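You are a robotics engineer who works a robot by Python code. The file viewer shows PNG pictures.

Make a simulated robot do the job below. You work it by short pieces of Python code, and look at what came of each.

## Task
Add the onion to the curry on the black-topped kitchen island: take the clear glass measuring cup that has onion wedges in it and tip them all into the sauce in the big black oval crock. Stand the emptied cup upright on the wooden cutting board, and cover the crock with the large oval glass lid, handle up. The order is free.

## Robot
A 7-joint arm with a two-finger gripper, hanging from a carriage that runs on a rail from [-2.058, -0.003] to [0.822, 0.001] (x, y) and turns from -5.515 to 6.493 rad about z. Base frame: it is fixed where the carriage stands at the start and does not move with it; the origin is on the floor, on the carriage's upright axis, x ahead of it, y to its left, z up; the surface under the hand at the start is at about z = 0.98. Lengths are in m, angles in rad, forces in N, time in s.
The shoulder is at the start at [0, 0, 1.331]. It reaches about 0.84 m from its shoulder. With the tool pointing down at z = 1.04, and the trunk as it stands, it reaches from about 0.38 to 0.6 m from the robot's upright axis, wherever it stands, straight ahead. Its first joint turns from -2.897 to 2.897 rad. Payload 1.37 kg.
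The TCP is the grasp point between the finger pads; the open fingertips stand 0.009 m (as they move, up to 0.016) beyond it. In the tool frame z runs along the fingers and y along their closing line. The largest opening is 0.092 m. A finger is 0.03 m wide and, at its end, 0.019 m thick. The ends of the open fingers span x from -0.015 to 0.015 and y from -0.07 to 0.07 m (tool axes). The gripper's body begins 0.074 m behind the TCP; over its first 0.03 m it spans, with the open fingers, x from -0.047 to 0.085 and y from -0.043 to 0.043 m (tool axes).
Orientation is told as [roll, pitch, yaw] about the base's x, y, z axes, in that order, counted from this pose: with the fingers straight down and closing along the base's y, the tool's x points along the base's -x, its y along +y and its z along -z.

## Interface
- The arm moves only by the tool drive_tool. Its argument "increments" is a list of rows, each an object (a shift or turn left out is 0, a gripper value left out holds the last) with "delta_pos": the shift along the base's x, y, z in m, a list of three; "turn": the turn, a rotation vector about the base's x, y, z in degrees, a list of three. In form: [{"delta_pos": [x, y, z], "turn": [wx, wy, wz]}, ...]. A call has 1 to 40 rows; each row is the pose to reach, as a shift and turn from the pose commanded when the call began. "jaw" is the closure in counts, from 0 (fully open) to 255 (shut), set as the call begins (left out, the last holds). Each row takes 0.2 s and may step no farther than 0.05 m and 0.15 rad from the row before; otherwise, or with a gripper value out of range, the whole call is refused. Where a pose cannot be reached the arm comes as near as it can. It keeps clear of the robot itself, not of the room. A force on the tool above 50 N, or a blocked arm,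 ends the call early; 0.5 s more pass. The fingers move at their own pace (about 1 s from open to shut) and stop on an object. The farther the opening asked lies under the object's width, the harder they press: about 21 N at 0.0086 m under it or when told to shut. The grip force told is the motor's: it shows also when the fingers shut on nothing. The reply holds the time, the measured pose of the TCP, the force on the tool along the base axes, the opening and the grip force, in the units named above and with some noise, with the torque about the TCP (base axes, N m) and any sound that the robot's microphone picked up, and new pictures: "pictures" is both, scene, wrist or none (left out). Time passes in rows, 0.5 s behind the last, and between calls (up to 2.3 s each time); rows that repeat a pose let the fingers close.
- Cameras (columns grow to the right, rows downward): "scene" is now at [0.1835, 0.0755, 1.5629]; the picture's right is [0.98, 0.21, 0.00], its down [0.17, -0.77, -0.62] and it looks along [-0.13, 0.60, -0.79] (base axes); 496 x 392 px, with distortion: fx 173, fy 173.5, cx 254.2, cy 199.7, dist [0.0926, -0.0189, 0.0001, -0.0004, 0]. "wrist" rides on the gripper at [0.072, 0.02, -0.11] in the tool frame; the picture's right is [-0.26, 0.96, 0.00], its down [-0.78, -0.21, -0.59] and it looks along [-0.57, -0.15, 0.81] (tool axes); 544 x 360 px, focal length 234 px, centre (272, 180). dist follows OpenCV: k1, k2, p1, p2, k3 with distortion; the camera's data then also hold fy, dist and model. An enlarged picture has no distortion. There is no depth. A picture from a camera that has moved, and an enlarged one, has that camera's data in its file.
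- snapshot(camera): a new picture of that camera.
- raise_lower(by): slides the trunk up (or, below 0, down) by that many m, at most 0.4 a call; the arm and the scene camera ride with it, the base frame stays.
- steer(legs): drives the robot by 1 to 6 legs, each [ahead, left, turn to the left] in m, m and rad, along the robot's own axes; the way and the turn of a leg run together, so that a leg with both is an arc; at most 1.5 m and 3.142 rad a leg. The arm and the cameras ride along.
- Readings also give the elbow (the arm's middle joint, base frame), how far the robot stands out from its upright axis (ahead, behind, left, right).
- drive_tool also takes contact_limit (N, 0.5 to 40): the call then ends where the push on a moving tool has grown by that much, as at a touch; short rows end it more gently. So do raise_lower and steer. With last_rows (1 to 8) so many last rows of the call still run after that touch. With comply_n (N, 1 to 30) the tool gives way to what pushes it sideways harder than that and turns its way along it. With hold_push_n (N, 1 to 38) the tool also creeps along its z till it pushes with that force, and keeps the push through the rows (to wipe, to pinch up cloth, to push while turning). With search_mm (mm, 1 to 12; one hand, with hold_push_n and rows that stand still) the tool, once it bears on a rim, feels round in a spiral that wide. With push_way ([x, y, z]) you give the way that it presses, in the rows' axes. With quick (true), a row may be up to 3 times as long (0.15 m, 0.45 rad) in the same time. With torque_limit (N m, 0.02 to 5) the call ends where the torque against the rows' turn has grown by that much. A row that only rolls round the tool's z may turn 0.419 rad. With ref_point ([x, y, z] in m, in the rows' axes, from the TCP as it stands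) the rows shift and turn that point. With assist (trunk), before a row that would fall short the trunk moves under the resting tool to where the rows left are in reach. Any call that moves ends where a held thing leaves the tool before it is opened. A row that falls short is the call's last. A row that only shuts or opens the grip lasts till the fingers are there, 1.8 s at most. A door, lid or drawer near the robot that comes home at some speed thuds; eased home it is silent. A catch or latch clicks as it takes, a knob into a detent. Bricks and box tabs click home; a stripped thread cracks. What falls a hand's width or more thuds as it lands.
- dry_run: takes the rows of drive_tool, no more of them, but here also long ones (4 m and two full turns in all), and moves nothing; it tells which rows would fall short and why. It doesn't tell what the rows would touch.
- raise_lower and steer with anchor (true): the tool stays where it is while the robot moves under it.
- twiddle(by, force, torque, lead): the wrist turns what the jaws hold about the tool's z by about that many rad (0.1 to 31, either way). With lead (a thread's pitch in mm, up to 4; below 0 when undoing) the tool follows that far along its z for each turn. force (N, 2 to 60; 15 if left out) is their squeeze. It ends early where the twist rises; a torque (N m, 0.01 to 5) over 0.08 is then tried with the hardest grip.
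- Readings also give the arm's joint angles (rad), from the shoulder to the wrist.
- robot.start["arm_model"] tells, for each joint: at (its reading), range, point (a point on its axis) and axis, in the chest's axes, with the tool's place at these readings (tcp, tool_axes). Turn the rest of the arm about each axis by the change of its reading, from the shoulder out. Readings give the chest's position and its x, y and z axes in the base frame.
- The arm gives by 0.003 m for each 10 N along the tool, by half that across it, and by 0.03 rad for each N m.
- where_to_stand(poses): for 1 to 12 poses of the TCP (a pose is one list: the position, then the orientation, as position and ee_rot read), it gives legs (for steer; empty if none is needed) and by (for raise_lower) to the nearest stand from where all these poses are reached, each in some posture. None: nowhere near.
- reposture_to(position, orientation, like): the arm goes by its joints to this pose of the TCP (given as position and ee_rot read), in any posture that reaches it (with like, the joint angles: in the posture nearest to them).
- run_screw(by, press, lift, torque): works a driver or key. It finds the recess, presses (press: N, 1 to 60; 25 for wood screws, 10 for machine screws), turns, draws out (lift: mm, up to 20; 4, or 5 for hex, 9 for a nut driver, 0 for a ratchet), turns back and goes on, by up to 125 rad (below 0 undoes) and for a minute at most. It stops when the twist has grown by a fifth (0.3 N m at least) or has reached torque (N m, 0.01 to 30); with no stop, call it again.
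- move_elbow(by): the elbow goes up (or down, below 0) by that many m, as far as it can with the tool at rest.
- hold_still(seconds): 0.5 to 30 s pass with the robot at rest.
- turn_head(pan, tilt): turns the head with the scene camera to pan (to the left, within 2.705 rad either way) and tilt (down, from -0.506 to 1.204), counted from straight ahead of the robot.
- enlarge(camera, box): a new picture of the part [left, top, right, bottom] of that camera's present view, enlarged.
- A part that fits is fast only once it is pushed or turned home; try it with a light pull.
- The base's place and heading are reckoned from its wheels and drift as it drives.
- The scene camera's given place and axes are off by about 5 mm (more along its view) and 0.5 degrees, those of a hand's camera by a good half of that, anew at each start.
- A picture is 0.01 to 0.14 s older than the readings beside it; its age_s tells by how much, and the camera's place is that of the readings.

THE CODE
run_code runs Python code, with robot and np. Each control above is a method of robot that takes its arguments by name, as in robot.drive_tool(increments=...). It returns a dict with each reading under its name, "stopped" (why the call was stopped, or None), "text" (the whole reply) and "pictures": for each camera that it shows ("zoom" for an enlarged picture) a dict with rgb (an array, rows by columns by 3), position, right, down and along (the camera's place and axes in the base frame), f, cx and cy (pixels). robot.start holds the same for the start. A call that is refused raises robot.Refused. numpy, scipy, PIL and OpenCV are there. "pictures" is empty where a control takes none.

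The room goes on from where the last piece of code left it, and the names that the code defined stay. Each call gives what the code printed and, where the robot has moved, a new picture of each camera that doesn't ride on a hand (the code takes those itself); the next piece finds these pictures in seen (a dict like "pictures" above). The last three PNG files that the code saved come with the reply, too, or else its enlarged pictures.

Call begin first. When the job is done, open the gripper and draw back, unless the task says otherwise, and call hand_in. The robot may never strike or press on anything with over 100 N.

Request:
begin()

```text
The code runs in /workdir/runs/start0.
clock: 0.0
position: [0.133, 0.3635, 1.0005]
ee_rot: [-0.001, 0.001, 0.001]
ft_force: [0.3, 0.3, 0.1]
moment: [0.02, -0.03, 0.03]
width: 0.0918
grip_force: 0.0
joint angles: [-1.379, -0.307, 1.328, 0.99, 0.0, -2.011, 1.379]
elbow: [0.0216, 0.1011, 1.1321]
trunk travel left (down, up): [-0.45, 0.21]
robot x, y, heading: [-0.0039, 0.0011, 0.002]
stands out: [0.307, 0.094, 0.435, 0.121]
chest position: [-0.0002, 0.0001, 1.3315]
chest axes: [[1.0, 0.0, 0.0], [0.0, 1.0, 0.0], [0.0, 0.0, 1.0]]
head pan, tilt: [1.787, 0.908]
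at 0 s; pictures: scene
```

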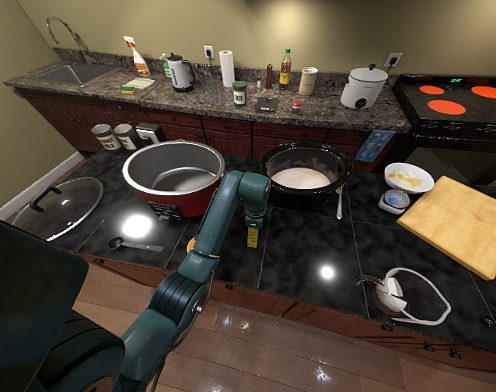

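```python
print(robot.start.keys())
print(robot.start['arm_model'])
s=robot.start['pictures']['scene']
print({k:v for k,v in s.items() if k!='rgb'})
from PIL import Image
def save(p,name,scale=1):
    im=Image.fromarray(np.asarray(p['rgb']).astype(np.uint8))
    if scale!=1: im=im.resize((int(im.width*scale),int(im.height*scale)),Image.LANCZOS)
    im.save(name)
r=robot.enlarge(camera='scene',box=[340,240,470,350]); z1=r['pictures']['zoom']; save(z1,'z1.png')
r=robot.enlarge(camera='scene',box=[240,120,380,230]); z2=r['pictures']['zoom']; save(z2,'z2.png')
r=robot.enlarge(camera='scene',box=[0,150,140,260]); z3=r['pictures']['zoom']; save(z3,'z3.png')
print({k:v for k,v in z1.items() if k!='rgb'}, z1['rgb'].shape)
```

```text
dict_keys(['stopped', 'text', 'clock', 'position', 'ee_rot', 'ft_force', 'moment', 'width', 'grip_force', 'joint angles', 'elbow', 'trunk travel left (down, up)', 'robot x, y, heading', 'stands out', 'chest position', 'chest axes', 'head pan, tilt', 'pictures', 'arm_model'])
{'at': [-1.37846, -0.30788, 1.32785, 0.98995, 0.0, -2.00992, 1.37864], 'range': [[-2.86234, 2.86234], [-1.15192, 2.16421], [-0.45379, 1.65806], [0.03491, 2.56563], [-2.86234, 2.86234], [-2.00713, 2.00713], [-3.00197, 3.00197]], 'point': [[0.0, 0.0, 0.0983], [0.0, 0.0, 0.0], [-0.009, -0.0464, -0.1485], [0.0199, 0.102, -0.2002], [0.0388, 0.1995, -0.1923], [0.1324, 0.3639, -0.1081], [0.1324, 0.3639, -0.1781]], 'axis': [[0.0, 0.0, -1.0], [0.9816, -0.1911, 0.0], [0.9816, -0.1911, 0.0], [0.9816, -0.1911, 0.0], [0.173, 0.8884, 0.4253], [0.9816, -0.1911, 0.0], [0.0001, 0.0, -1.0]], 'slides': [False, False, False, False, False, False, False], 'tcp': [0.1324, 0.3639, -0.3311], 'tool_axes': [[-1.0, 0.0001, -0.0001], [0.0001, 1.0, 0.0], [0.0001, 0.0, -1.0]]}
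{'position': array([0.1835, 0.0755, 1.5629]), 'right': array([0.9768, 0.2143, 0.    ]), 'down': array([ 0.1689, -0.7695, -0.6159]), 'along': array([-0.132 ,  0.6016, -0.7878]), 'f': 173.0, 'cx': 254.2, 'cy': 199.7, 'fy': 173.5, 'dist': array([ 0.0926, -0.0189,  0.0001, -0.0004,  0.    ]), 'model': 'radial', 'age_s': 0.03}
{'position': array([0.1835, 0.0755, 1.5629]), 'right': array([0.9768, 0.2143, 0.    ]), 'down': array([ 0.1689, -0.7695, -0.6159]), 'along': array([-0.132 ,  0.6016, -0.7878]), 'f': 647.3, 'cx': -273.1, 'cy': -137.8, 'age_s': 0.03} (388, 496, 3)
at 0 s; pictures: z1.png, z2.png, z3.png
```

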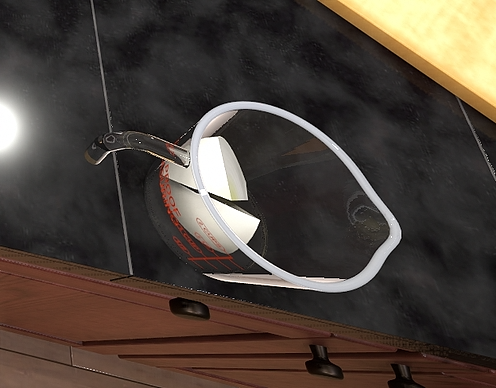

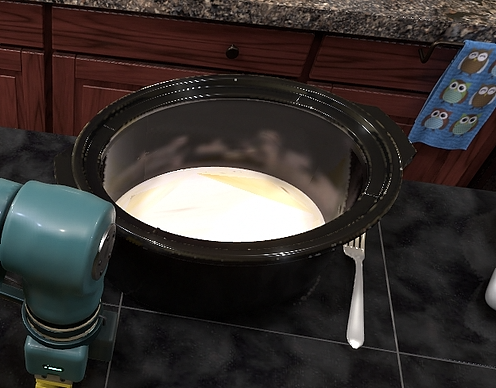

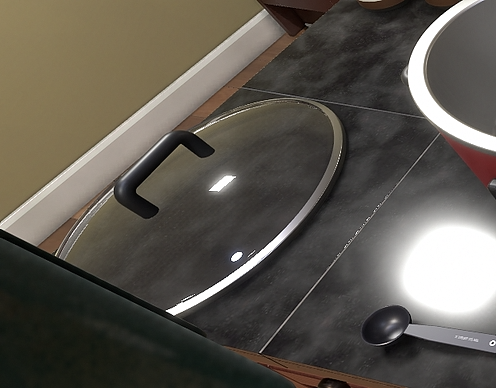

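```python
import cv2
from scipy.spatial.transform import Rotation as R
np.set_printoptions(precision=4,suppress=True)
def ray(p,u,v):
    fx=p['f']; fy=p.get('fy',fx)
    x=(u-p['cx'])/fx; y=(v-p['cy'])/fy
    if 'dist' in p and p['dist'] is not None:
        K=np.array([[fx,0,p['cx']],[0,fy,p['cy']],[0,0,1.]])
        q=cv2.undistortPointsIter(np.array([[[u,v]]],float),K,np.array(p['dist'],float),None,None,(cv2.TERM_CRITERIA_COUNT|cv2.TERM_CRITERIA_EPS,100,1e-9))[0,0]
        x,y=q
    d=x*np.array(p['right'])+y*np.array(p['down'])+np.array(p['along'])
    return np.array(p['position']),d/np.linalg.norm(d)
def onz(p,u,v,z):
    o,d=ray(p,u,v); return o+d*(z-o[2])/d[2]
def proj(p,P):
    P=np.atleast_2d(P)-np.array(p['position'])
    X=P@np.array(p['right']);Y=P@np.array(p['down']);Z=P@np.array(p['along'])
    x=X/Z;y=Y/Z
    if 'dist' in p and p['dist'] is not None:
        k1,k2,p1,p2,k3=p['dist']; r2=x*x+y*y; c=1+k1*r2+k2*r2**2+k3*r2**3
        x,y=x*c+2*p1*x*y+p2*(r2+2*x*x), y*c+p1*(r2+2*y*y)+2*p2*x*y
    return np.stack([p['f']*x+p['cx'],p.get('fy',p['f'])*y+p['cy']],1)
def tri(obs):
    A=np.zeros((3,3));b=np.zeros(3)
    rs=[ray(*o) for o in obs]
    for o,d in rs:
        M=np.eye(3)-np.outer(d,d);A+=M;b+=M@o
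    P=np.linalg.solve(A,b)
    return P,[float(np.linalg.norm(np.cross(P-o,d))) for o,d in rs]
r=robot.snapshot(camera='wrist'); print(r['text']); w0=r['pictures']['wrist']; save(w0,'w0.png',1.5)
s0=robot.start['pictures']['scene']; save(s0,'s0.png',2)
print({k:v for k,v in w0.items() if k!='rgb'})
for n,(u,v) in dict(cupbase=(390,298),crockbase=(300,210),lid=(60,210),board=(450,225),edge=(250,287),edge2=(450,338),fork=(339,218)).items():
    print(n,onz(s0,u,v,0.98),onz(s0,u,v,0.9))
```

```text
taken
{'position': array([0.0603, 0.3831, 1.11  ]), 'right': array([ 0.2616,  0.9651, -0.0006]), 'down': array([ 0.7801, -0.211 ,  0.589 ]), 'along': array([ 0.5683, -0.1546, -0.8081]), 'f': 234.4, 'cx': 272.0, 'cy': 180.0, 'age_s': 0.044}
cupbase [0.5384 0.2583 0.98  ] [0.5871 0.2834 0.9   ]
crockbase [0.2789 0.5088 0.98  ] [0.292  0.5682 0.9   ]
lid [-0.6242  0.3142  0.98  ] [-0.7351  0.347   0.9   ]
board [0.7963 0.5591 0.98  ] [0.8804 0.6254 0.9   ]
edge [0.1451 0.1917 0.98  ] [0.1398 0.2076 0.9   ]
edge2 [0.6544 0.2003 0.98  ] [0.719  0.2174 0.9   ]
fork [0.4262 0.5034 0.98  ] [0.4595 0.5621 0.9   ]
at 0 s; pictures: w0.png, s0.png
```

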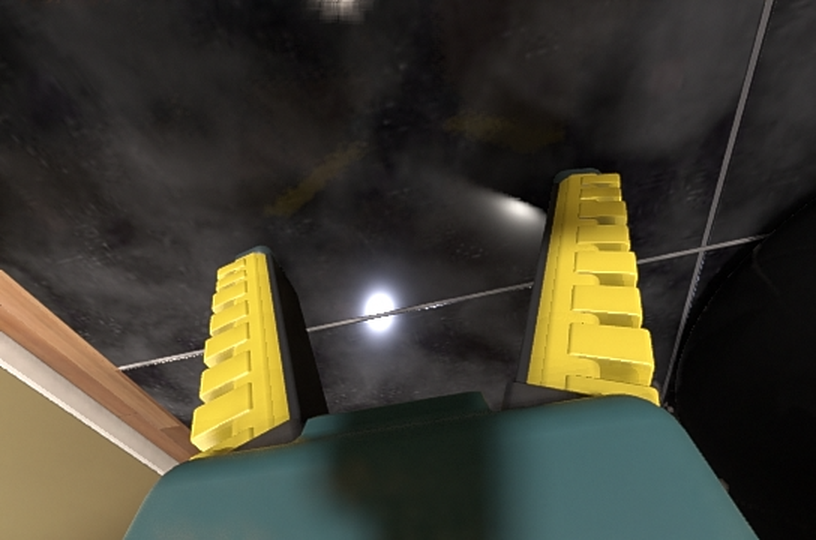

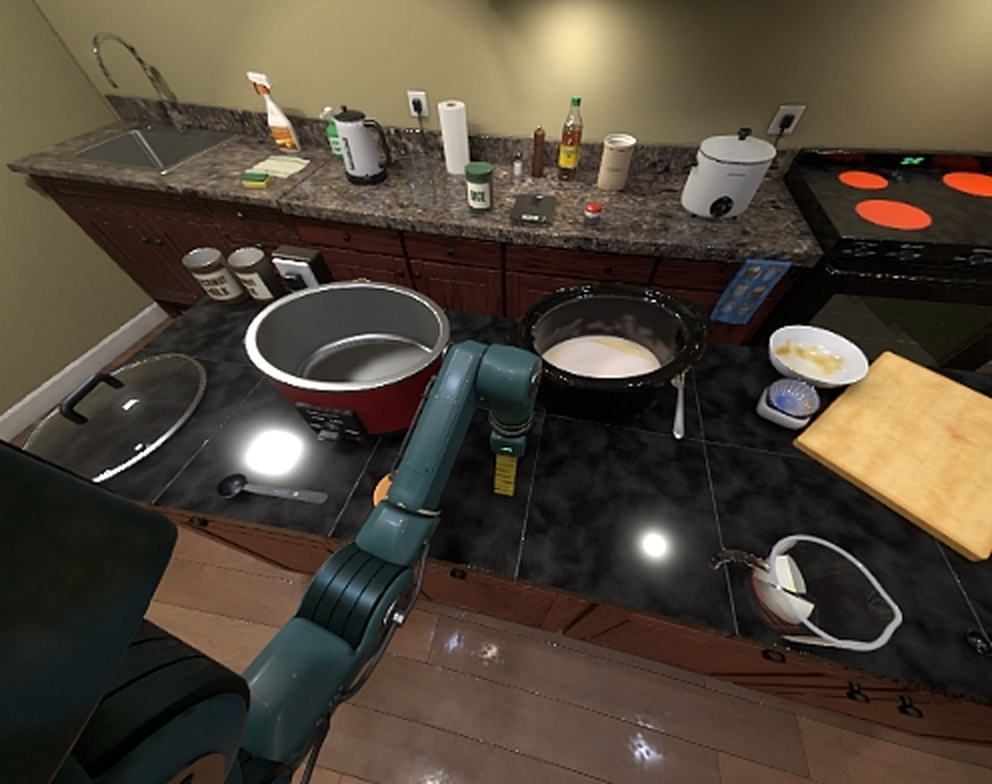

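```python
r=robot.raise_lower(by=0.2); print(r['text'])
r=robot.snapshot(camera='scene'); s1=r['pictures']['scene']; save(s1,'s1.png',2)
r=robot.snapshot(camera='wrist'); w1=r['pictures']['wrist']; save(w1,'w1.png',1.5)
```

```text
clock: 3.1
position: [0.1326, 0.3647, 1.2001]
ee_rot: [-0.001, 0.001, 0.001]
ft_force: [-0.7, 0.4, 0.0]
moment: [0.0, 0.02, -0.01]
width: 0.0918
grip_force: 0.0
joint angles: [-1.377, -0.311, 1.344, 0.976, 0.0, -2.009, 1.377]
elbow: [0.0197, 0.1013, 1.3349]
trunk travel left (down, up): [-0.65, 0.01]
robot x, y, heading: [-0.0039, 0.0011, 0.002]
stands out: [0.307, 0.094, 0.435, 0.122]
chest position: [-0.0006, 0.0001, 1.5299]
chest axes: [[1.0, 0.0, 0.0], [0.0, 1.0, 0.0], [0.0, 0.0, 1.0]]
head pan, tilt: [1.787, 0.908]
at 3 s; pictures: scene, s1.png, w1.png
```

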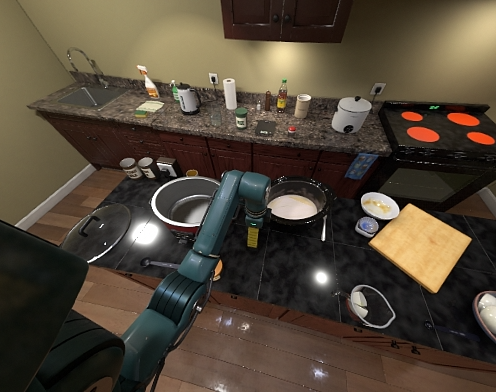

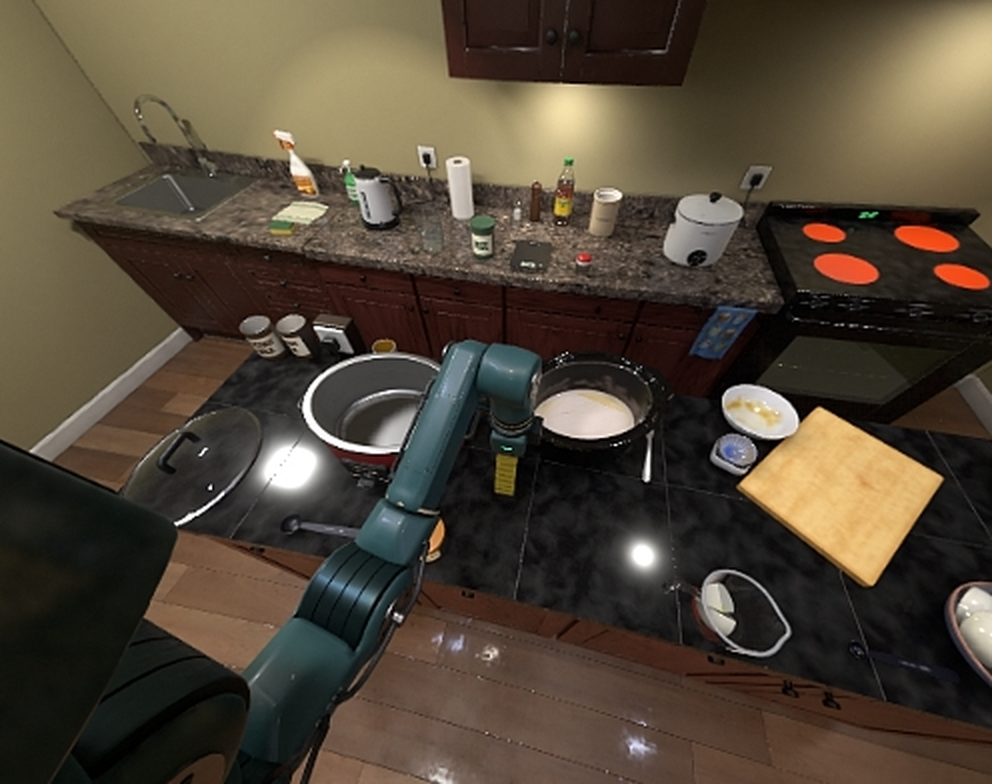

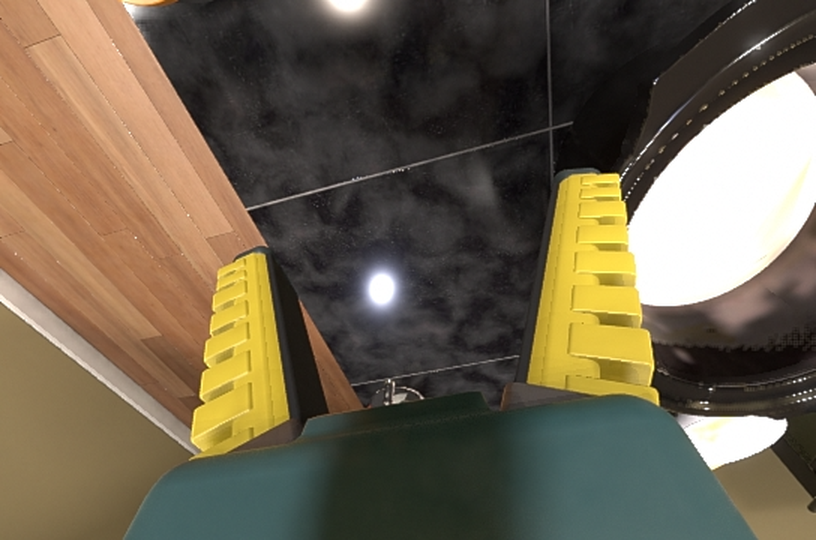

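```python
for n,a,b in [('fork end',(678,437),(646,481)),('board near-left',(793,443),(738,487)),('board far',(888,352),(819,406)),('board near',(985,556),(873,584)),('tile edge',(516,578),(515,620)),('tile edge2',(737,635),(681,645)),('spout',(900,622),(790,632))]:
    print(n,tri([(s0,a[0]/2,a[1]/2),(s1,b[0]/2,b[1]/2)]))
print(tri([(w0,703/1.5,247/1.5),(w1,551/1.5,128/1.5)]))
print(tri([(w0,119/1.5,368/1.5),(w1,247/1.5,209/1.5)]))
r=robot.turn_head(pan=0.7,tilt=0.9); s2=r['pictures']['scene']; save(s2,'s2.png',2); print(s2['position'])
r=robot.turn_head(pan=2.3,tilt=0.9); s3=r['pictures']['scene']; save(s3,'s3.png',2); print(s3['position'])
```

```text
fork end (array([0.427 , 0.5033, 0.9771]), [0.0002542172649706858, 0.00025421726497062416])
board near-left (array([0.6322, 0.5402, 0.9717]), [0.00032502170109656073, 0.00032502170109653325])
board far (array([0.8595, 0.8147, 0.9927]), [0.002051762630964644, 0.0020517626309648884])
board near (array([0.8213, 0.3811, 0.9901]), [0.00010094437688773765, 0.00010094437688771422])
tile edge (array([0.1786, 0.1267, 1.3072]), [0.0011222392466175147, 0.001122239246617517])
tile edge2 (array([0.475 , 0.1973, 0.9729]), [0.0005489430849269892, 0.0005489430849270127])
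spout (array([0.6153, 0.2429, 1.0551]), [0.003202449839273753, 0.0032024498392737755])
(array([0.1745, 0.4861, 0.9791]), [0.0004975644030053616, 0.0004975644030054213])
(array([0.1742, 0.1816, 0.9813]), [0.0003436642198562047, 0.00034366421985618716])
[0.2594 0.05   1.7614]
[0.1484 0.058  1.7615]
at 7 s; pictures: scene, s2.png, s3.png
```

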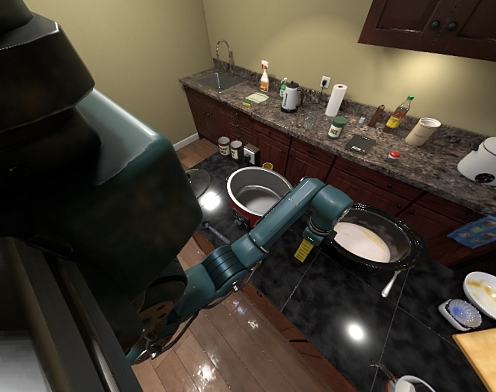

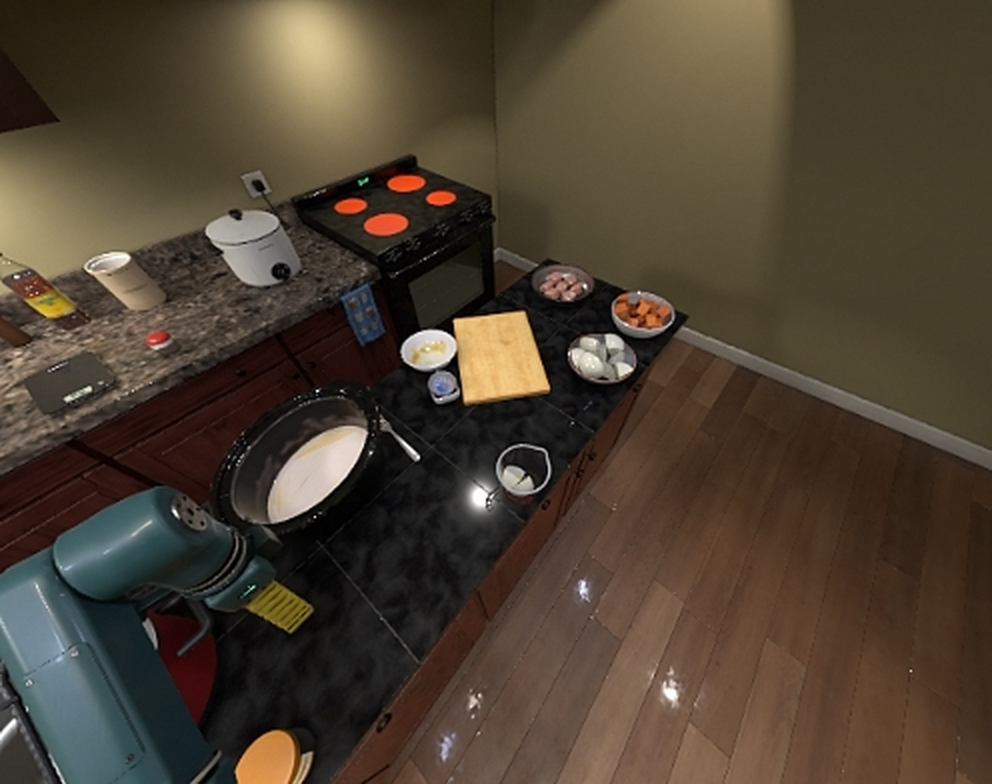

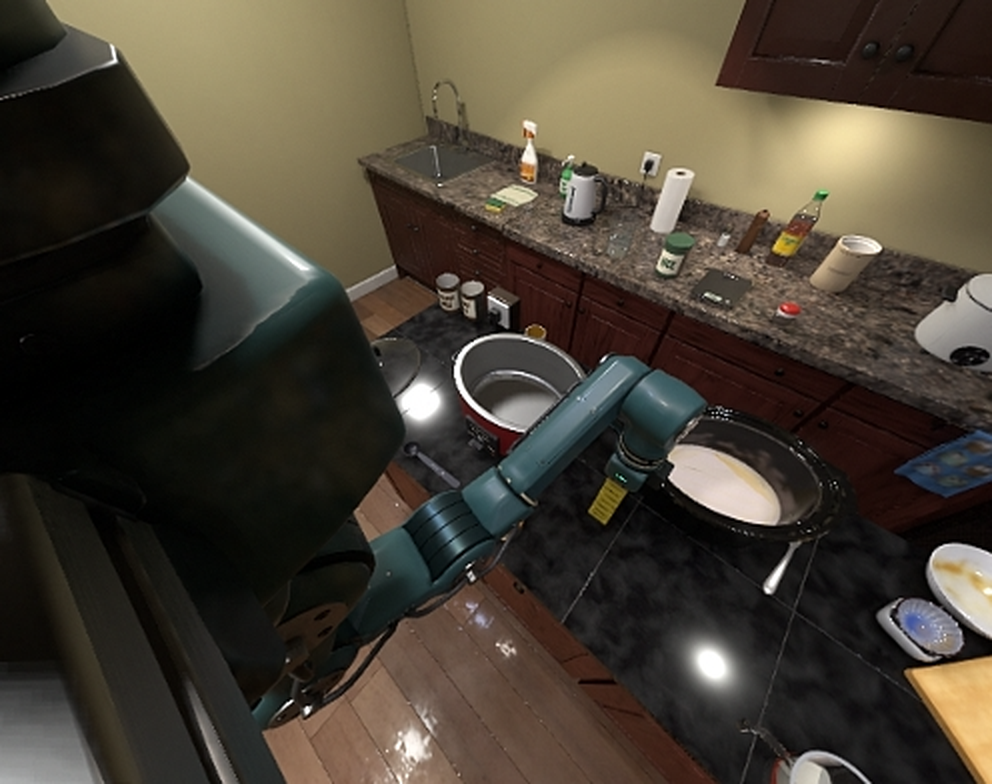

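```python
r=robot.turn_head(pan=1.57,tilt=1.15)
r=robot.steer(legs=[[0.3,0,0]]); print(r['text'])
s4=r['pictures']['scene']; save(s4,'s4.png',2)
r=robot.snapshot(camera='wrist'); w4=r['pictures']['wrist']; save(w4,'w4.png',1.5)
c=proj(s4,[0.54,0.25,1.03])[0]; print(c)
r=robot.enlarge(camera='scene',box=[int(c[0]-42),int(c[1]-33),int(c[0]+42),int(c[1]+33)]); z4=r['pictures']['zoom']; save(z4,'z4.png',2)
```

```text
clock: 10.6
position: [0.43, 0.3638, 1.2003]
ee_rot: [0.0, -0.001, -0.004]
ft_force: [-0.1, 0.2, -0.7]
moment: [0.02, -0.03, 0.04]
width: 0.0918
grip_force: 0.1
joint angles: [-1.379, -0.312, 1.344, 0.977, 0.0, -2.011, 1.379]
elbow: [0.3188, 0.1018, 1.3314]
trunk travel left (down, up): [-0.648, 0.012]
robot x, y, heading: [0.296, 0.0007, -0.002]
stands out: [0.31, 0.094, 0.435, 0.122]
chest position: [0.2952, 0.0009, 1.529]
chest axes: [[1.0, -0.0031, 0.0], [0.0031, 1.0, 0.0], [0.0, 0.0, 1.0]]
head pan, tilt: [1.571, 1.15]
[264.3297 227.94  ]
at 11 s; pictures: scene, s4.png, w4.png, z4.png
```

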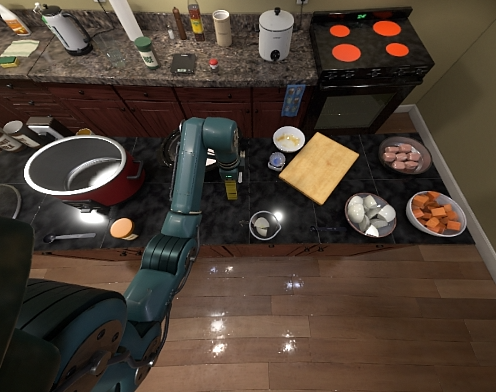

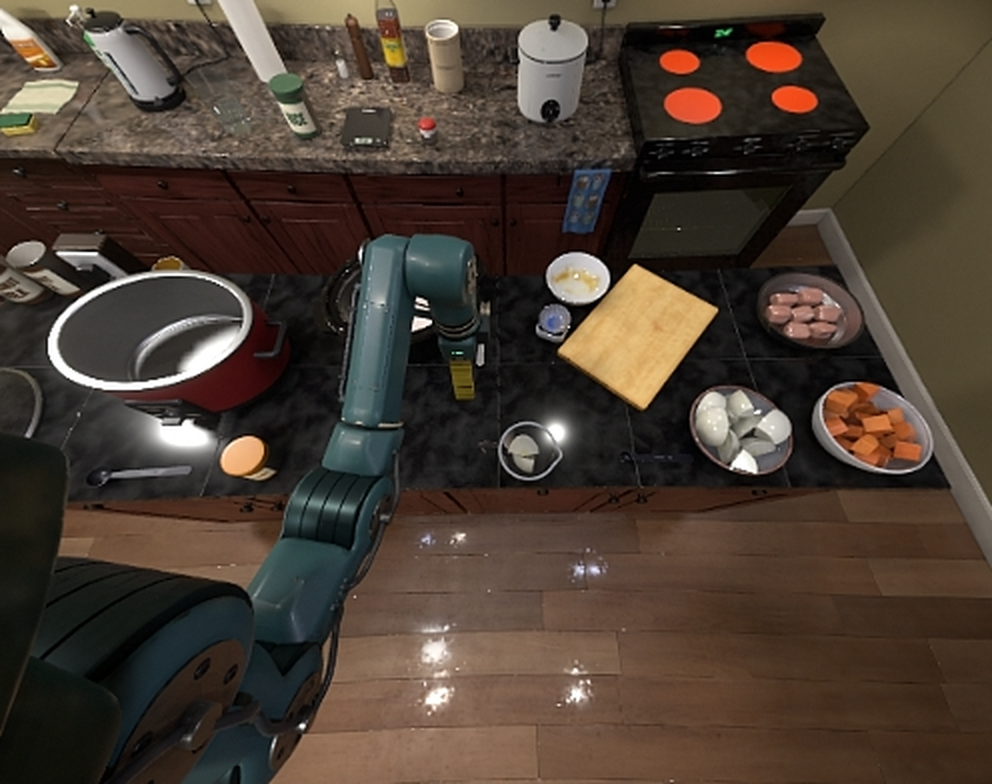

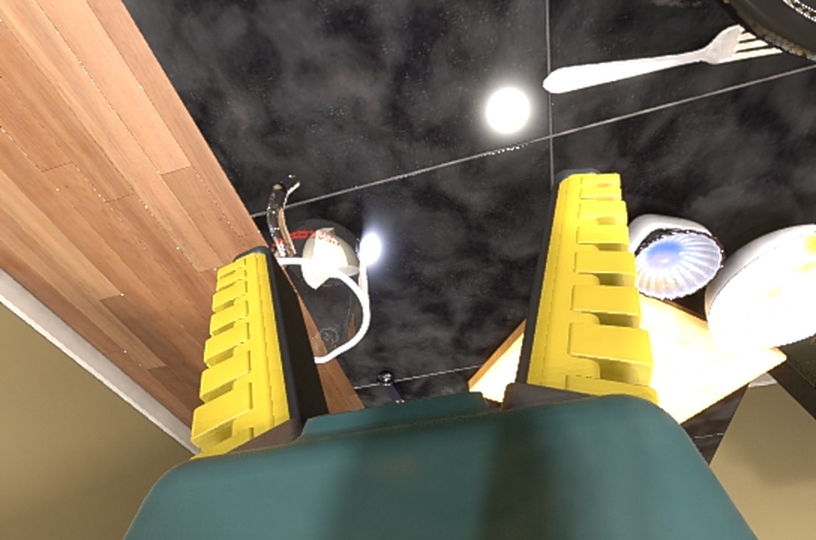

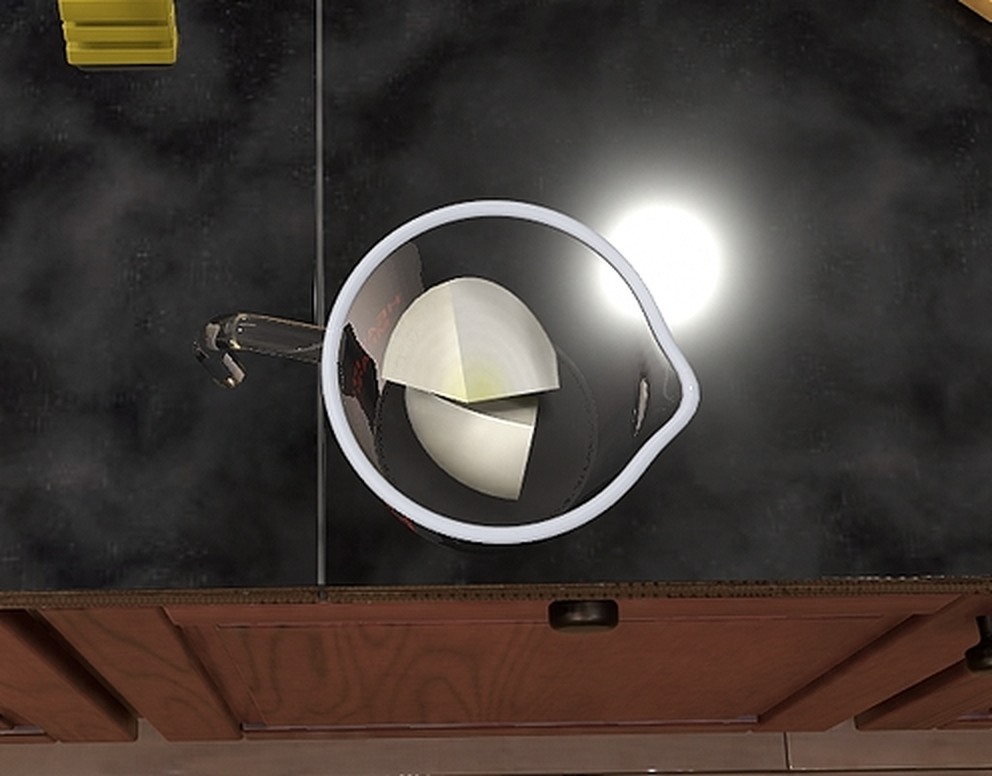

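```python
from scipy.optimize import least_squares
rim4=[(497,208),(430,220),(375,262),(340,315),(329,370),(345,445),(400,505),(500,535),(570,518),(625,280),(570,228)]
rim4=[(u/2,v/2) for u,v in rim4]
rim1=[(240,105),(208,118),(195,150),(203,192),(235,240),(280,272),(330,287),(290,117),(330,145)]
def fitc(views,x0):
    def res(x):
        out=[]
        for p,pts in views:
            for u,v in pts:
                P=onz(p,u,v,x[2]); out.append(np.hypot(P[0]-x[0],P[1]-x[1])-x[3])
        return out
    s=least_squares(res,x0); return s.x,np.array(s.fun)
print(fitc([(z4,rim4),(z1,rim1)],[0.55,0.25,1.07,0.05]))
print('spout',tri([(z4,693/2,397/2),(z1,396,236)]))
print('handle root',tri([(z4,322/2,345/2),(z1,190,158),(w4,287/1.5,255/1.5)]))
print('handle end',tri([(z4,232/2,380/2),(z1,92,159),(w4,294/1.5,181/1.5)]))
print('handle knee',tri([(z4,220/2,332/2),(z1,112,141),(w4,277/1.5,198/1.5)]))
for z in (0.98,0.99): print([onz(z4,u/2,v/2,z) for u,v in [(597,430),(377,450),(487,555)]])
am=robot.start['arm_model']
Q0=np.array(am['at']);RNG=np.array(am['range']);PT=np.array(am['point']);AX=np.array(am['axis']);AX=AX/np.linalg.norm(AX,axis=1)[:,None]
TCP0=np.array(am['tcp']);RT0=np.array(am['tool_axes']).T
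def fk(q,allp=False):
    Rm=np.eye(3);t=np.zeros(3);pts=[]
    for i in range(7):
        pts.append(Rm@PT[i]+t)
        Ri=R.from_rotvec(AX[i]*(q[i]-Q0[i])).as_matrix()
        t=t+Rm@(PT[i]-Ri@PT[i]);Rm=Rm@Ri
    if allp: return Rm@TCP0+t,Rm@RT0,np.array(pts)
    return Rm@TCP0+t,Rm@RT0
RD=np.diag([-1.,1,-1])
def rot_of(e): return R.from_euler('xyz',e).as_matrix()@RD
def eul_of(M): return R.from_matrix(M@RD).as_euler('xyz')
print(fk(robot.start['joint angles']))
```

```text
(array([0.5352, 0.2504, 1.0763, 0.0559]), array([-0.0001, -0.0004, -0.002 , -0.0013, -0.0006,  0.0008,  0.0008,
        0.0008,  0.0004, -0.0018, -0.0003,  0.0017,  0.0011,  0.0002,
        0.0002,  0.0004, -0.0011, -0.0007,  0.0015,  0.0005]))
spout (array([0.6016, 0.239 , 1.0729]), [0.0011232157666415585, 0.0011232157666415173])
handle root (array([0.4771, 0.256 , 1.083 ]), [0.0008425999124691396, 0.004059568236891036, 0.0034898595709030923])
handle end (array([0.442 , 0.2617, 1.0192]), [0.001483641565845612, 0.006221476007573399, 0.0049282747263396905])
handle knee (array([0.4387, 0.264 , 1.0635]), [0.003942752588489617, 0.007007615132501097, 0.004794132616264688])
[array([0.5789, 0.2523, 0.98  ]), array([0.4958, 0.2449, 0.98  ]), array([0.5363, 0.2057, 0.98  ])]
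[array([0.5778, 0.2498, 0.99  ]), array([0.4958, 0.2425, 0.99  ]), array([0.5357, 0.2038, 0.99  ])]
(array([ 0.1322,  0.3641, -0.3307]), array([[-1.    , -0.0001,  0.0001],
       [-0.0001,  1.    ,  0.    ],
       [-0.0001,  0.    , -1.    ]]))
at 11 s; pictures: none, as the robot has not moved
```

```python
ST={'r':None}
def state():
    r=robot.hold_still(seconds=0.5); ST['r']=r; return r
def cur():
    r=ST['r']; return np.array(r['position']),rot_of(r['ee_rot'])
def rows_to(wps,step=0.03,astep=0.1,start=None):
    p0,R0=start if start is not None else cur()
    rows=[];pa,Ra=p0,R0
    for pb,Rb in wps:
        pb=np.array(pb,float) if pb is not None else pa; Rb=Ra if Rb is None else Rb
        rv=R.from_matrix(Rb@Ra.T).as_rotvec()
        n=max(1,int(np.ceil(max(np.linalg.norm(pb-pa)/step,np.linalg.norm(rv)/astep))))
        for i in range(1,n+1):
            t=i/n;p=pa+(pb-pa)*t;Rm=R.from_rotvec(rv*t).as_matrix()@Ra
            rows.append({'delta_pos':(p-p0).tolist(),'turn':np.degrees(R.from_matrix(Rm@R0.T).as_rotvec()).tolist()})
        pa,Ra=pb,Rb
    return rows
def brief(r):
    print('stop',r['stopped'],'| pos',np.array(r['position']),'rot',np.degrees(r['ee_rot']).round(1),'F',r['ft_force'],'M',r['moment'],'w',r['width'],'g',r['grip_force'],'q',r['joint angles'],'elb',r['elbow'],'chest',r['chest position'])
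    for l in r['text'].split('\n'):
        if any(k in l.lower() for k in ['sound','heard','short','thud','click','mean']): print('   >>',l)
def go(wps,step=0.03,astep=0.1,**kw):
    rows=rows_to(wps,step,astep)
    r=robot.drive_tool(increments=rows,**kw); ST['r']=r; brief(r); return r
def dry(wps,step=0.03,astep=0.1):
    r=robot.dry_run(increments=rows_to(wps,step,astep)); print(r['text']); return r
def Rz(d): return R.from_euler('z',d,degrees=True).as_matrix()
def Rx(d): return R.from_euler('x',d,degrees=True).as_matrix()
def Ry(d): return R.from_euler('y',d,degrees=True).as_matrix()
def zoom(cam,P,half,name=None,sc=2):
    p=robot.snapshot(camera=cam)['pictures'][cam]
    H,W=p['rgb'].shape[:2]; c=proj(p,P)[0]; hw=half; hh=half*H/W
    cx=min(max(c[0],hw),W-hw); cy=min(max(c[1],hh),H-hh)
    z=robot.enlarge(camera=cam,box=[int(cx-hw),int(cy-hh),int(cx+hw),int(cy+hh)])['pictures']['zoom']
    if name: save(z,name,sc)
    return z
def wrist(name,sc=1.5):
    p=robot.snapshot(camera='wrist')['pictures']['wrist']; save(p,name,sc); return p
state()
dry([([0.60,0.25,1.17],RD)])
```

```text
every row is in reach
at 11 s; pictures: scene
```

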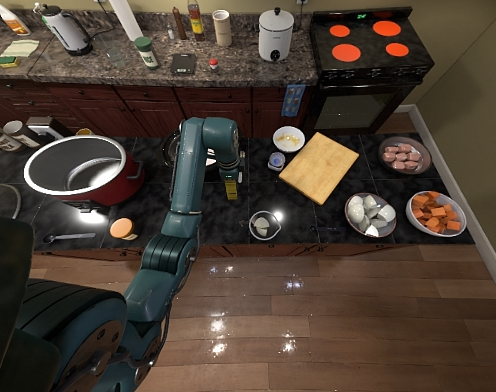

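```python
go([([0.58,0.27,1.20],RD),([0.58,0.25,1.16],RD)])
w5=wrist('w5.png')
z5=zoom('wrist',[0.53,0.25,1.03],130,'z5.png',1.6)
z6=zoom('scene',[0.28,0.6,1.08],55,'z6.png')
```

```text
stop None | pos [0.5811 0.2494 1.1603] rot [ 0.  -0.1 -0.2] F [0.0, -0.2, 1.1] M [0.0, 0.03, -0.02] w 0.0918 g 0.0 q [-0.885, -0.398, 1.312, 0.949, 0.0, -1.864, 0.887] elb [0.3504, 0.0684, 1.3334] chest [0.2964, 0.0006, 1.5442]
at 13 s; pictures: scene, w5.png, z5.png, z6.png
```

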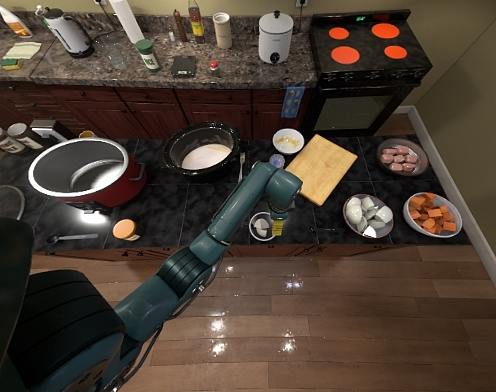

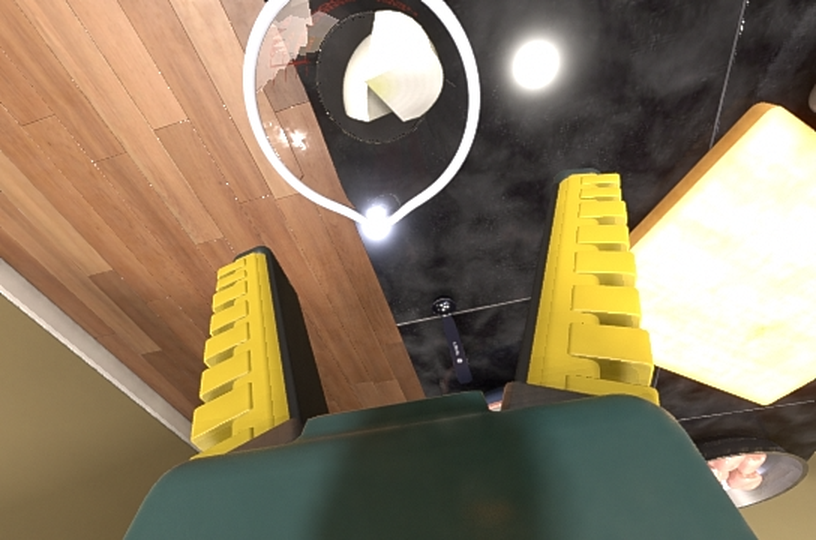

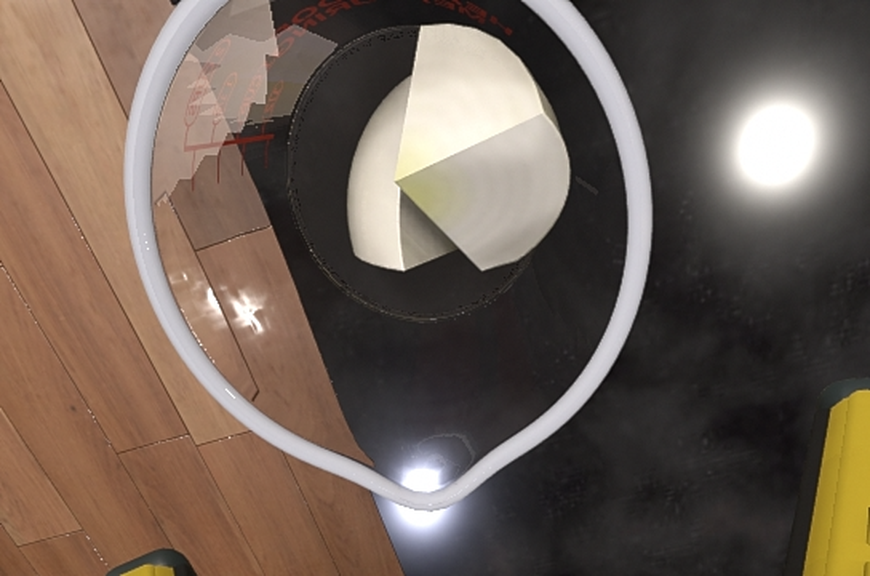

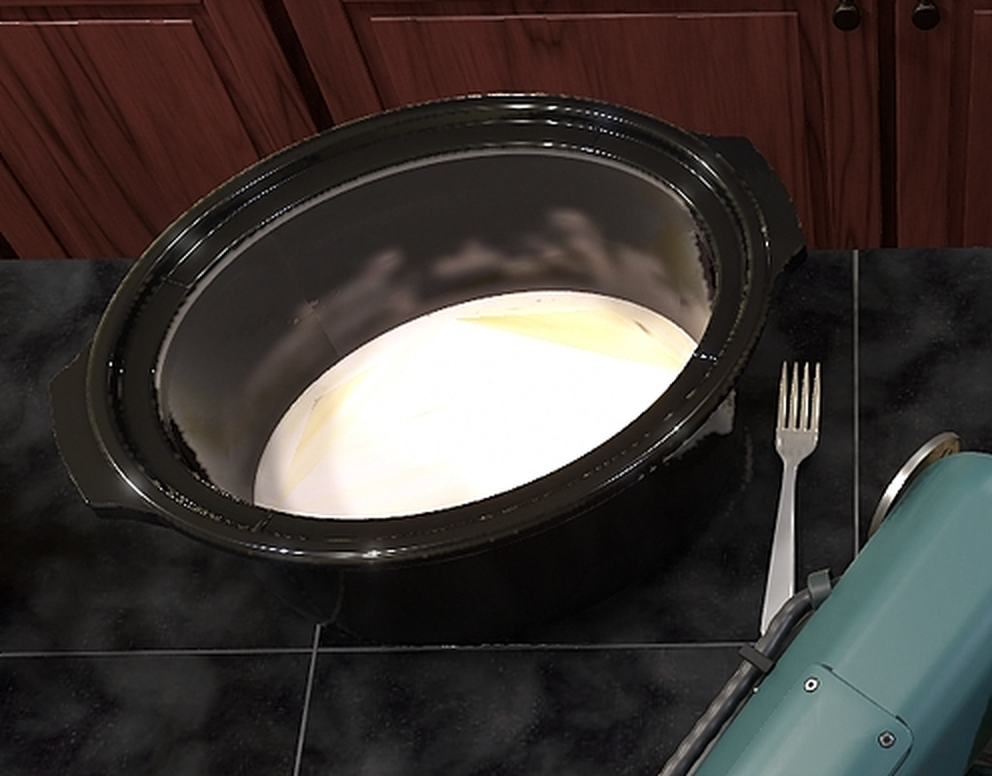

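```python
rim5=[(190,10),(148,90),(137,180),(150,270),(190,350),(240,410),(560,10),(610,85),(636,170),(638,250),(615,330),(570,395)]
rim5=[(u/1.6,v/1.6) for u,v in rim5]
print(fitc([(z4,rim4),(z5,rim5)],[0.55,0.25,1.07,0.05]))
print(fitc([(z4,rim4),(z1,rim1),(z5,rim5)],[0.55,0.25,1.07,0.05])[0])
print('spout',tri([(z4,693/2,397/2),(z1,396,236),(z5,428/1.6,502/1.6)]))
for n,a,b in [('apex',(467,402),(397,181)),('c1',(559,388),(482,270)),('c2',(383,380),(421,25)),('top',(452,280),(543,113)),('low',(534,427),(403,270)),('low2',(518,498),(357,258))]:
    print(n,tri([(z4,a[0]/2,a[1]/2),(z5,b[0]/1.6,b[1]/1.6)]))
# crock
out6=[(510,93),(400,105),(300,140),(200,198),(130,270),(95,340),(86,400),(105,470),(170,525),(260,556),(370,563),(480,545),(580,503),(680,432),(745,350),(772,270),(762,200),(700,137),(600,101)]
out6=[(u/2,v/2) for u,v in out6]
out2=[(235,74),(170,82),(120,102),(85,130),(73,160),(85,195),(130,232),(190,256),(250,264),(310,252),(360,232),(395,195),(402,160),(385,128),(340,98),(290,80)]
def elld(P,x):
    c,s=np.cos(x[5]),np.sin(x[5]);dx,dy=P[0]-x[0],P[1]-x[1];a=c*dx+s*dy;b=-s*dx+c*dy
    f=np.sqrt((a/x[3])**2+(b/x[4])**2);g=np.hypot(a/x[3]**2,b/x[4]**2)/f
    return (f-1)/g
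def fite(views,x0,fixz=None):
    def res(x):
        return [elld(onz(p,u,v,x[2] if fixz is None else fixz),x) for p,pts in views for u,v in pts]
    s=least_squares(res,x0); return s.x,np.array(s.fun)
x,f=fite([(z6,out6),(z2,out2)],[0.27,0.6,1.12,0.17,0.13,0.3]);print(x,np.degrees(x[5]),f.std())
sa6=[(254,490),(275,425),(330,370),(400,325),(480,298),(560,290),(630,300),(690,340)]
sa2=[(118,200),(150,178),(200,167),(250,171),(295,189),(325,220)]
x,f=fite([(z6,[(u/2,v/2) for u,v in sa6]),(z2,sa2)],[0.27,0.6,1.02,0.13,0.1,0.3]);print(x,np.degrees(x[5]),f.std())
```

```text
(array([0.5354, 0.2428, 1.0964, 0.0521]), array([ 0.0039,  0.0039,  0.0024,  0.0026,  0.0028,  0.0031,  0.002 ,
        0.0009,  0.0001,  0.0003,  0.0028, -0.0047, -0.0035, -0.0026,
       -0.0008,  0.0004,  0.0021, -0.0051, -0.0042, -0.0032, -0.002 ,
       -0.001 , -0.0003]))
[0.5339 0.2443 1.086  0.0549]
spout (array([0.5974, 0.233 , 1.087 ]), [0.003684546013930948, 0.006255983406208952, 0.006002946867923542])
apex (array([0.529 , 0.2415, 1.0637]), [0.0026429693265157426, 0.0026429693265156715])
c1 (array([0.5608, 0.2533, 1.0372]), [0.0007660529758584918, 0.0007660529758581412])
c2 (array([0.5015, 0.2551, 1.0398]), [0.003430361678617766, 0.0034303616786175266])
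top (array([0.5233, 0.2763, 1.0892]), [0.002181238529122247, 0.002181238529122451])
low (array([0.5508, 0.235 , 1.0551]), [0.0014009803011619634, 0.001400980301161882])
low2 (array([0.5484, 0.2178, 1.0244]), [0.003149712618893124, 0.003149712618893407])
[0.2616 0.609  1.1297 0.1746 0.142  0.493 ] 28.246117915997626 0.0017039588033666991
[0.2619 0.6097 1.0145 0.1354 0.1083 0.4483] 25.685048355961115 0.0014871346016689204
at 13 s; pictures: none, as the robot has not moved
```

```python
go([([0.53,0.31,1.16],RD)])
z7=zoom('wrist',[0.535,0.245,1.05],130,'z7.png',1.6)
go([([0.58,0.29,1.16],Rz(-90)@RD)])
z8=zoom('wrist',[0.535,0.245,1.05],130,'z8.png',1.6)
go([([0.55,0.24,1.16],Rz(-90)@RD)]) if False else None
z9=zoom('scene',[0.55,0.26,1.12],45,'z9.png')
```

```text
stop None | pos [0.5292 0.3133 1.1589] rot [-0.1  0.   0.2] F [0.6, 0.1, -0.1] M [-0.02, -0.03, 0.02] w 0.0918 g 0.0 q [-1.091, -0.337, 1.285, 0.909, 0.0, -1.857, 1.082] elb [0.3402, 0.0834, 1.334] chest [0.2964, 0.0006, 1.5442]
stop None | pos [0.5792 0.2884 1.1602] rot [  0.1   0.1 -90. ] F [-0.9, -1.3, 0.4] M [0.02, 0.0, 0.03] w 0.0918 g 0.1 q [-0.948, -0.264, 1.241, 0.88, 0.002, -1.855, 2.517] elb [0.3616, 0.0902, 1.3353] chest [0.2964, 0.0006, 1.5442]
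at 18 s; pictures: scene, z7.png, z8.png, z9.png
```

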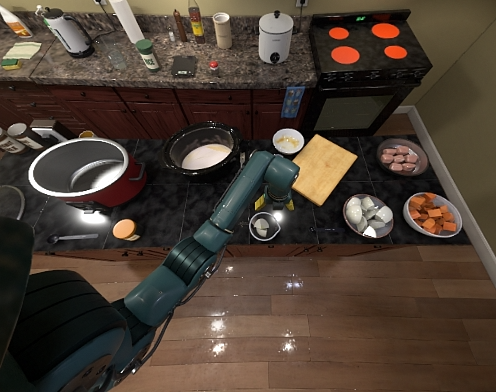

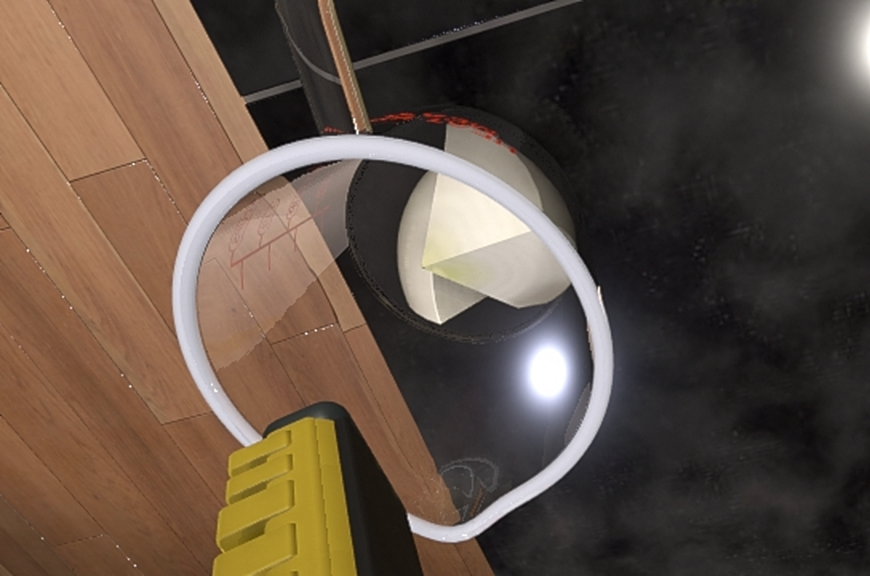

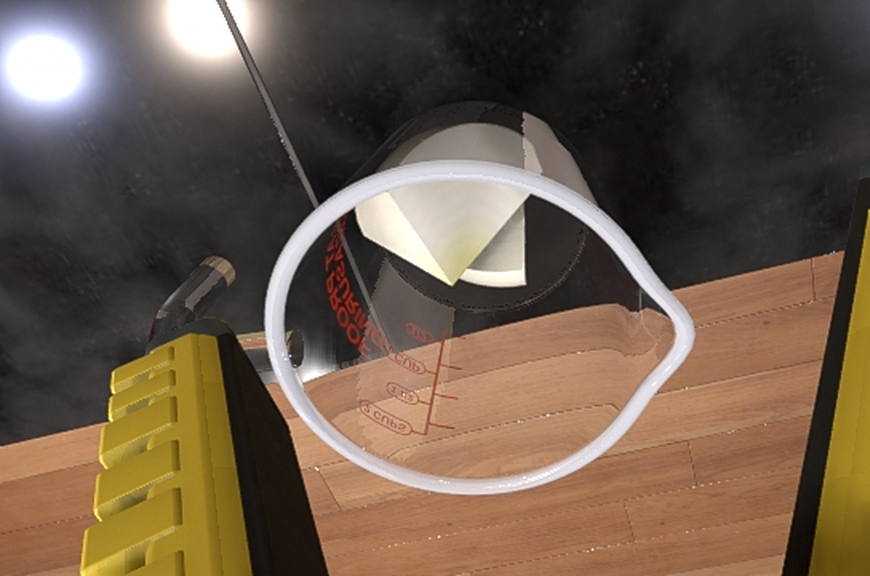

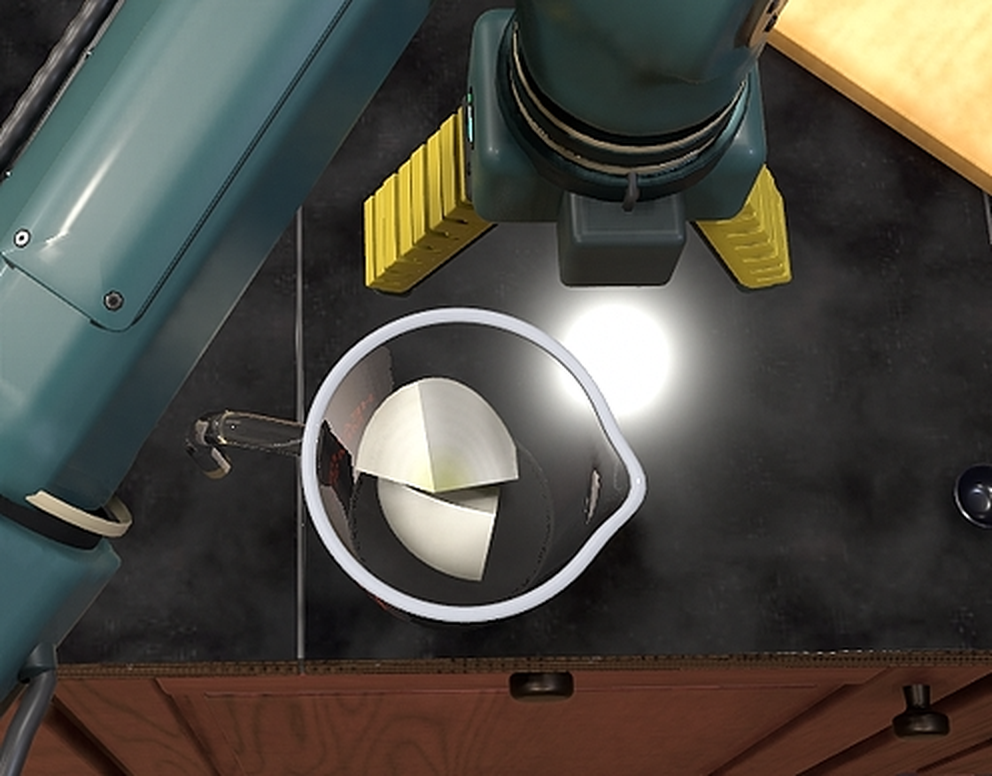

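```python
rim7=[(245,435),(208,385),(184,310),(195,240),(235,185),(300,152),(360,146),(440,163),(520,207),(575,270),(600,350),(595,420)]
rim8=[(460,169),(390,178),(330,210),(288,265),(275,320),(290,385),(340,447),(410,480),(480,487),(550,473),(530,180),(585,213)]
rim7=[(u/1.6,v/1.6) for u,v in rim7];rim8=[(u/1.6,v/1.6) for u,v in rim8]
print(fitc([(z5,rim5),(z7,rim7),(z8,rim8)],[0.55,0.25,1.07,0.05]))
print(fitc([(z5,rim5),(z7,rim7)],[0.55,0.25,1.07,0.05])[0])
k=1.6
def T(*o): return tri([(p,u/k,v/k) for p,u,v in o])
print('spout',T((z5,428,502),(z7,458,535),(z8,686,335)))
print('apex',T((z5,397,181),(z7,422,267),(z8,453,287)))
print('low',T((z5,403,270),(z7,441,324),(z8,526,285)))
print('top',T((z5,543,113),(z7,532,231)))
print('c1',T((z5,482,270),(z7,522,308)))
print('c2',T((z5,421,25),(z7,447,124)))
for z in (0.98,0.988):
    print(fitc([(z5,[(u/k,v/k) for u,v in [(288,180),(310,260),(360,305),(430,320),(500,295),(330,55),(380,27)]])],[0.53,0.25,z,0.04])[0] if False else [onz(z5,u/k,v/k,z) for u,v in [(288,180),(430,320),(380,27)]])
```

```text
(array([0.5429, 0.2369, 1.0759, 0.0567]), array([-0.0007, -0.0009, -0.0015, -0.0012, -0.0014, -0.0005,  0.0005,
        0.0006,  0.0005,  0.0004, -0.0001, -0.0011,  0.0013,  0.0011,
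        0.0011,  0.0008,  0.0009,  0.0009,  0.0006,  0.    ,  0.0001,
       -0.0002, -0.0011,  0.0002,  0.0004,  0.0002, -0.0004, -0.0012,
       -0.0012, -0.0008,  0.0007,  0.0006,  0.0001,  0.0002,  0.0011,
        0.0003]))
[0.5414 0.238  1.079  0.0558]
spout (array([0.6085, 0.225 , 1.0751]), [0.0006023555833489925, 0.0003482747013960841, 0.0006426582130140793])
apex (array([0.5347, 0.236 , 1.031 ]), [0.0013180714507286355, 0.0010902041217009573, 0.0009297653118092085])
low (array([0.5582, 0.2289, 1.0245]), [0.0014198485043817586, 0.001878464984958892, 0.00298642235756089])
top (array([0.5284, 0.2776, 1.0444]), [0.0010705084220150915, 0.0010705084220151925])
c1 (array([0.571 , 0.2503, 0.9936]), [0.0002059931110398301, 0.00020599311103993806])
c2 (array([0.5027, 0.2509, 0.9949]), [0.0014489387133356086, 0.0014489387133356662])
[array([0.5306, 0.196 , 0.98  ]), array([0.5856, 0.2267, 0.98  ]), array([0.5007, 0.2389, 0.98  ])]
[array([0.5301, 0.1981, 0.988 ]), array([0.5835, 0.228 , 0.988 ]), array([0.501 , 0.2398, 0.988 ])]
at 18 s; pictures: none, as the robot has not moved
```

```python
p,Rm=cur()
print(proj(z9,[p+[-0.046,-0.015,-0.009],p+[-0.07,-0.015,-0.009],p+[0.046,-0.015,-0.009],p+[0.07,-0.015,-0.009]])*2)
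go([([0.60,0.33,1.25],Rx(35)@Rz(-90)@RD)],jaw=170)
p,Rm=cur()
za=zoom('scene',p-Rm[:,2]*0.04,45,'za.png')
print(proj(za,[p,p+Rm[:,2]*0.012,p-Rm[:,2]*0.074])*2)
wa=wrist('wa.png')
r=robot.drive_tool(increments=[{}]*4,jaw=240);ST['r']=r;brief(r)
zb=zoom('scene',p-Rm[:,2]*0.04,45,'zb.png')
```

```text
[[461.5515 331.3888]
 [389.982  331.5743]
 [735.8468 330.6779]
 [807.3879 330.4925]]
stop None | pos [0.5999 0.3294 1.2506] rot [  0.1  35.  -90.1] F [0.9, 0.1, -0.4] M [0.01, 0.0, 0.01] w 0.0317 g 2.8 q [-0.74, -0.45, 1.37, 1.187, 0.438, -1.656, 2.45] elb [0.3558, 0.054, 1.3371] chest [0.2964, 0.0006, 1.5442]
[[479.8139 371.0432]
 [473.0346 366.1835]
 [528.6711 406.0663]]
stop None | pos [0.6    0.3294 1.2506] rot [  0.1  35.  -90.1] F [0.0, -1.1, 0.1] M [-0.04, 0.01, 0.0] w 0.008 g 4.1 q [-0.74, -0.45, 1.37, 1.187, 0.44, -1.656, 2.45] elb [0.3558, 0.054, 1.3371] chest [0.2964, 0.0006, 1.5442]
   >> mean force: [0.1, 0.01, -0.21]
at 22 s; pictures: scene, za.png, wa.png, zb.png
```

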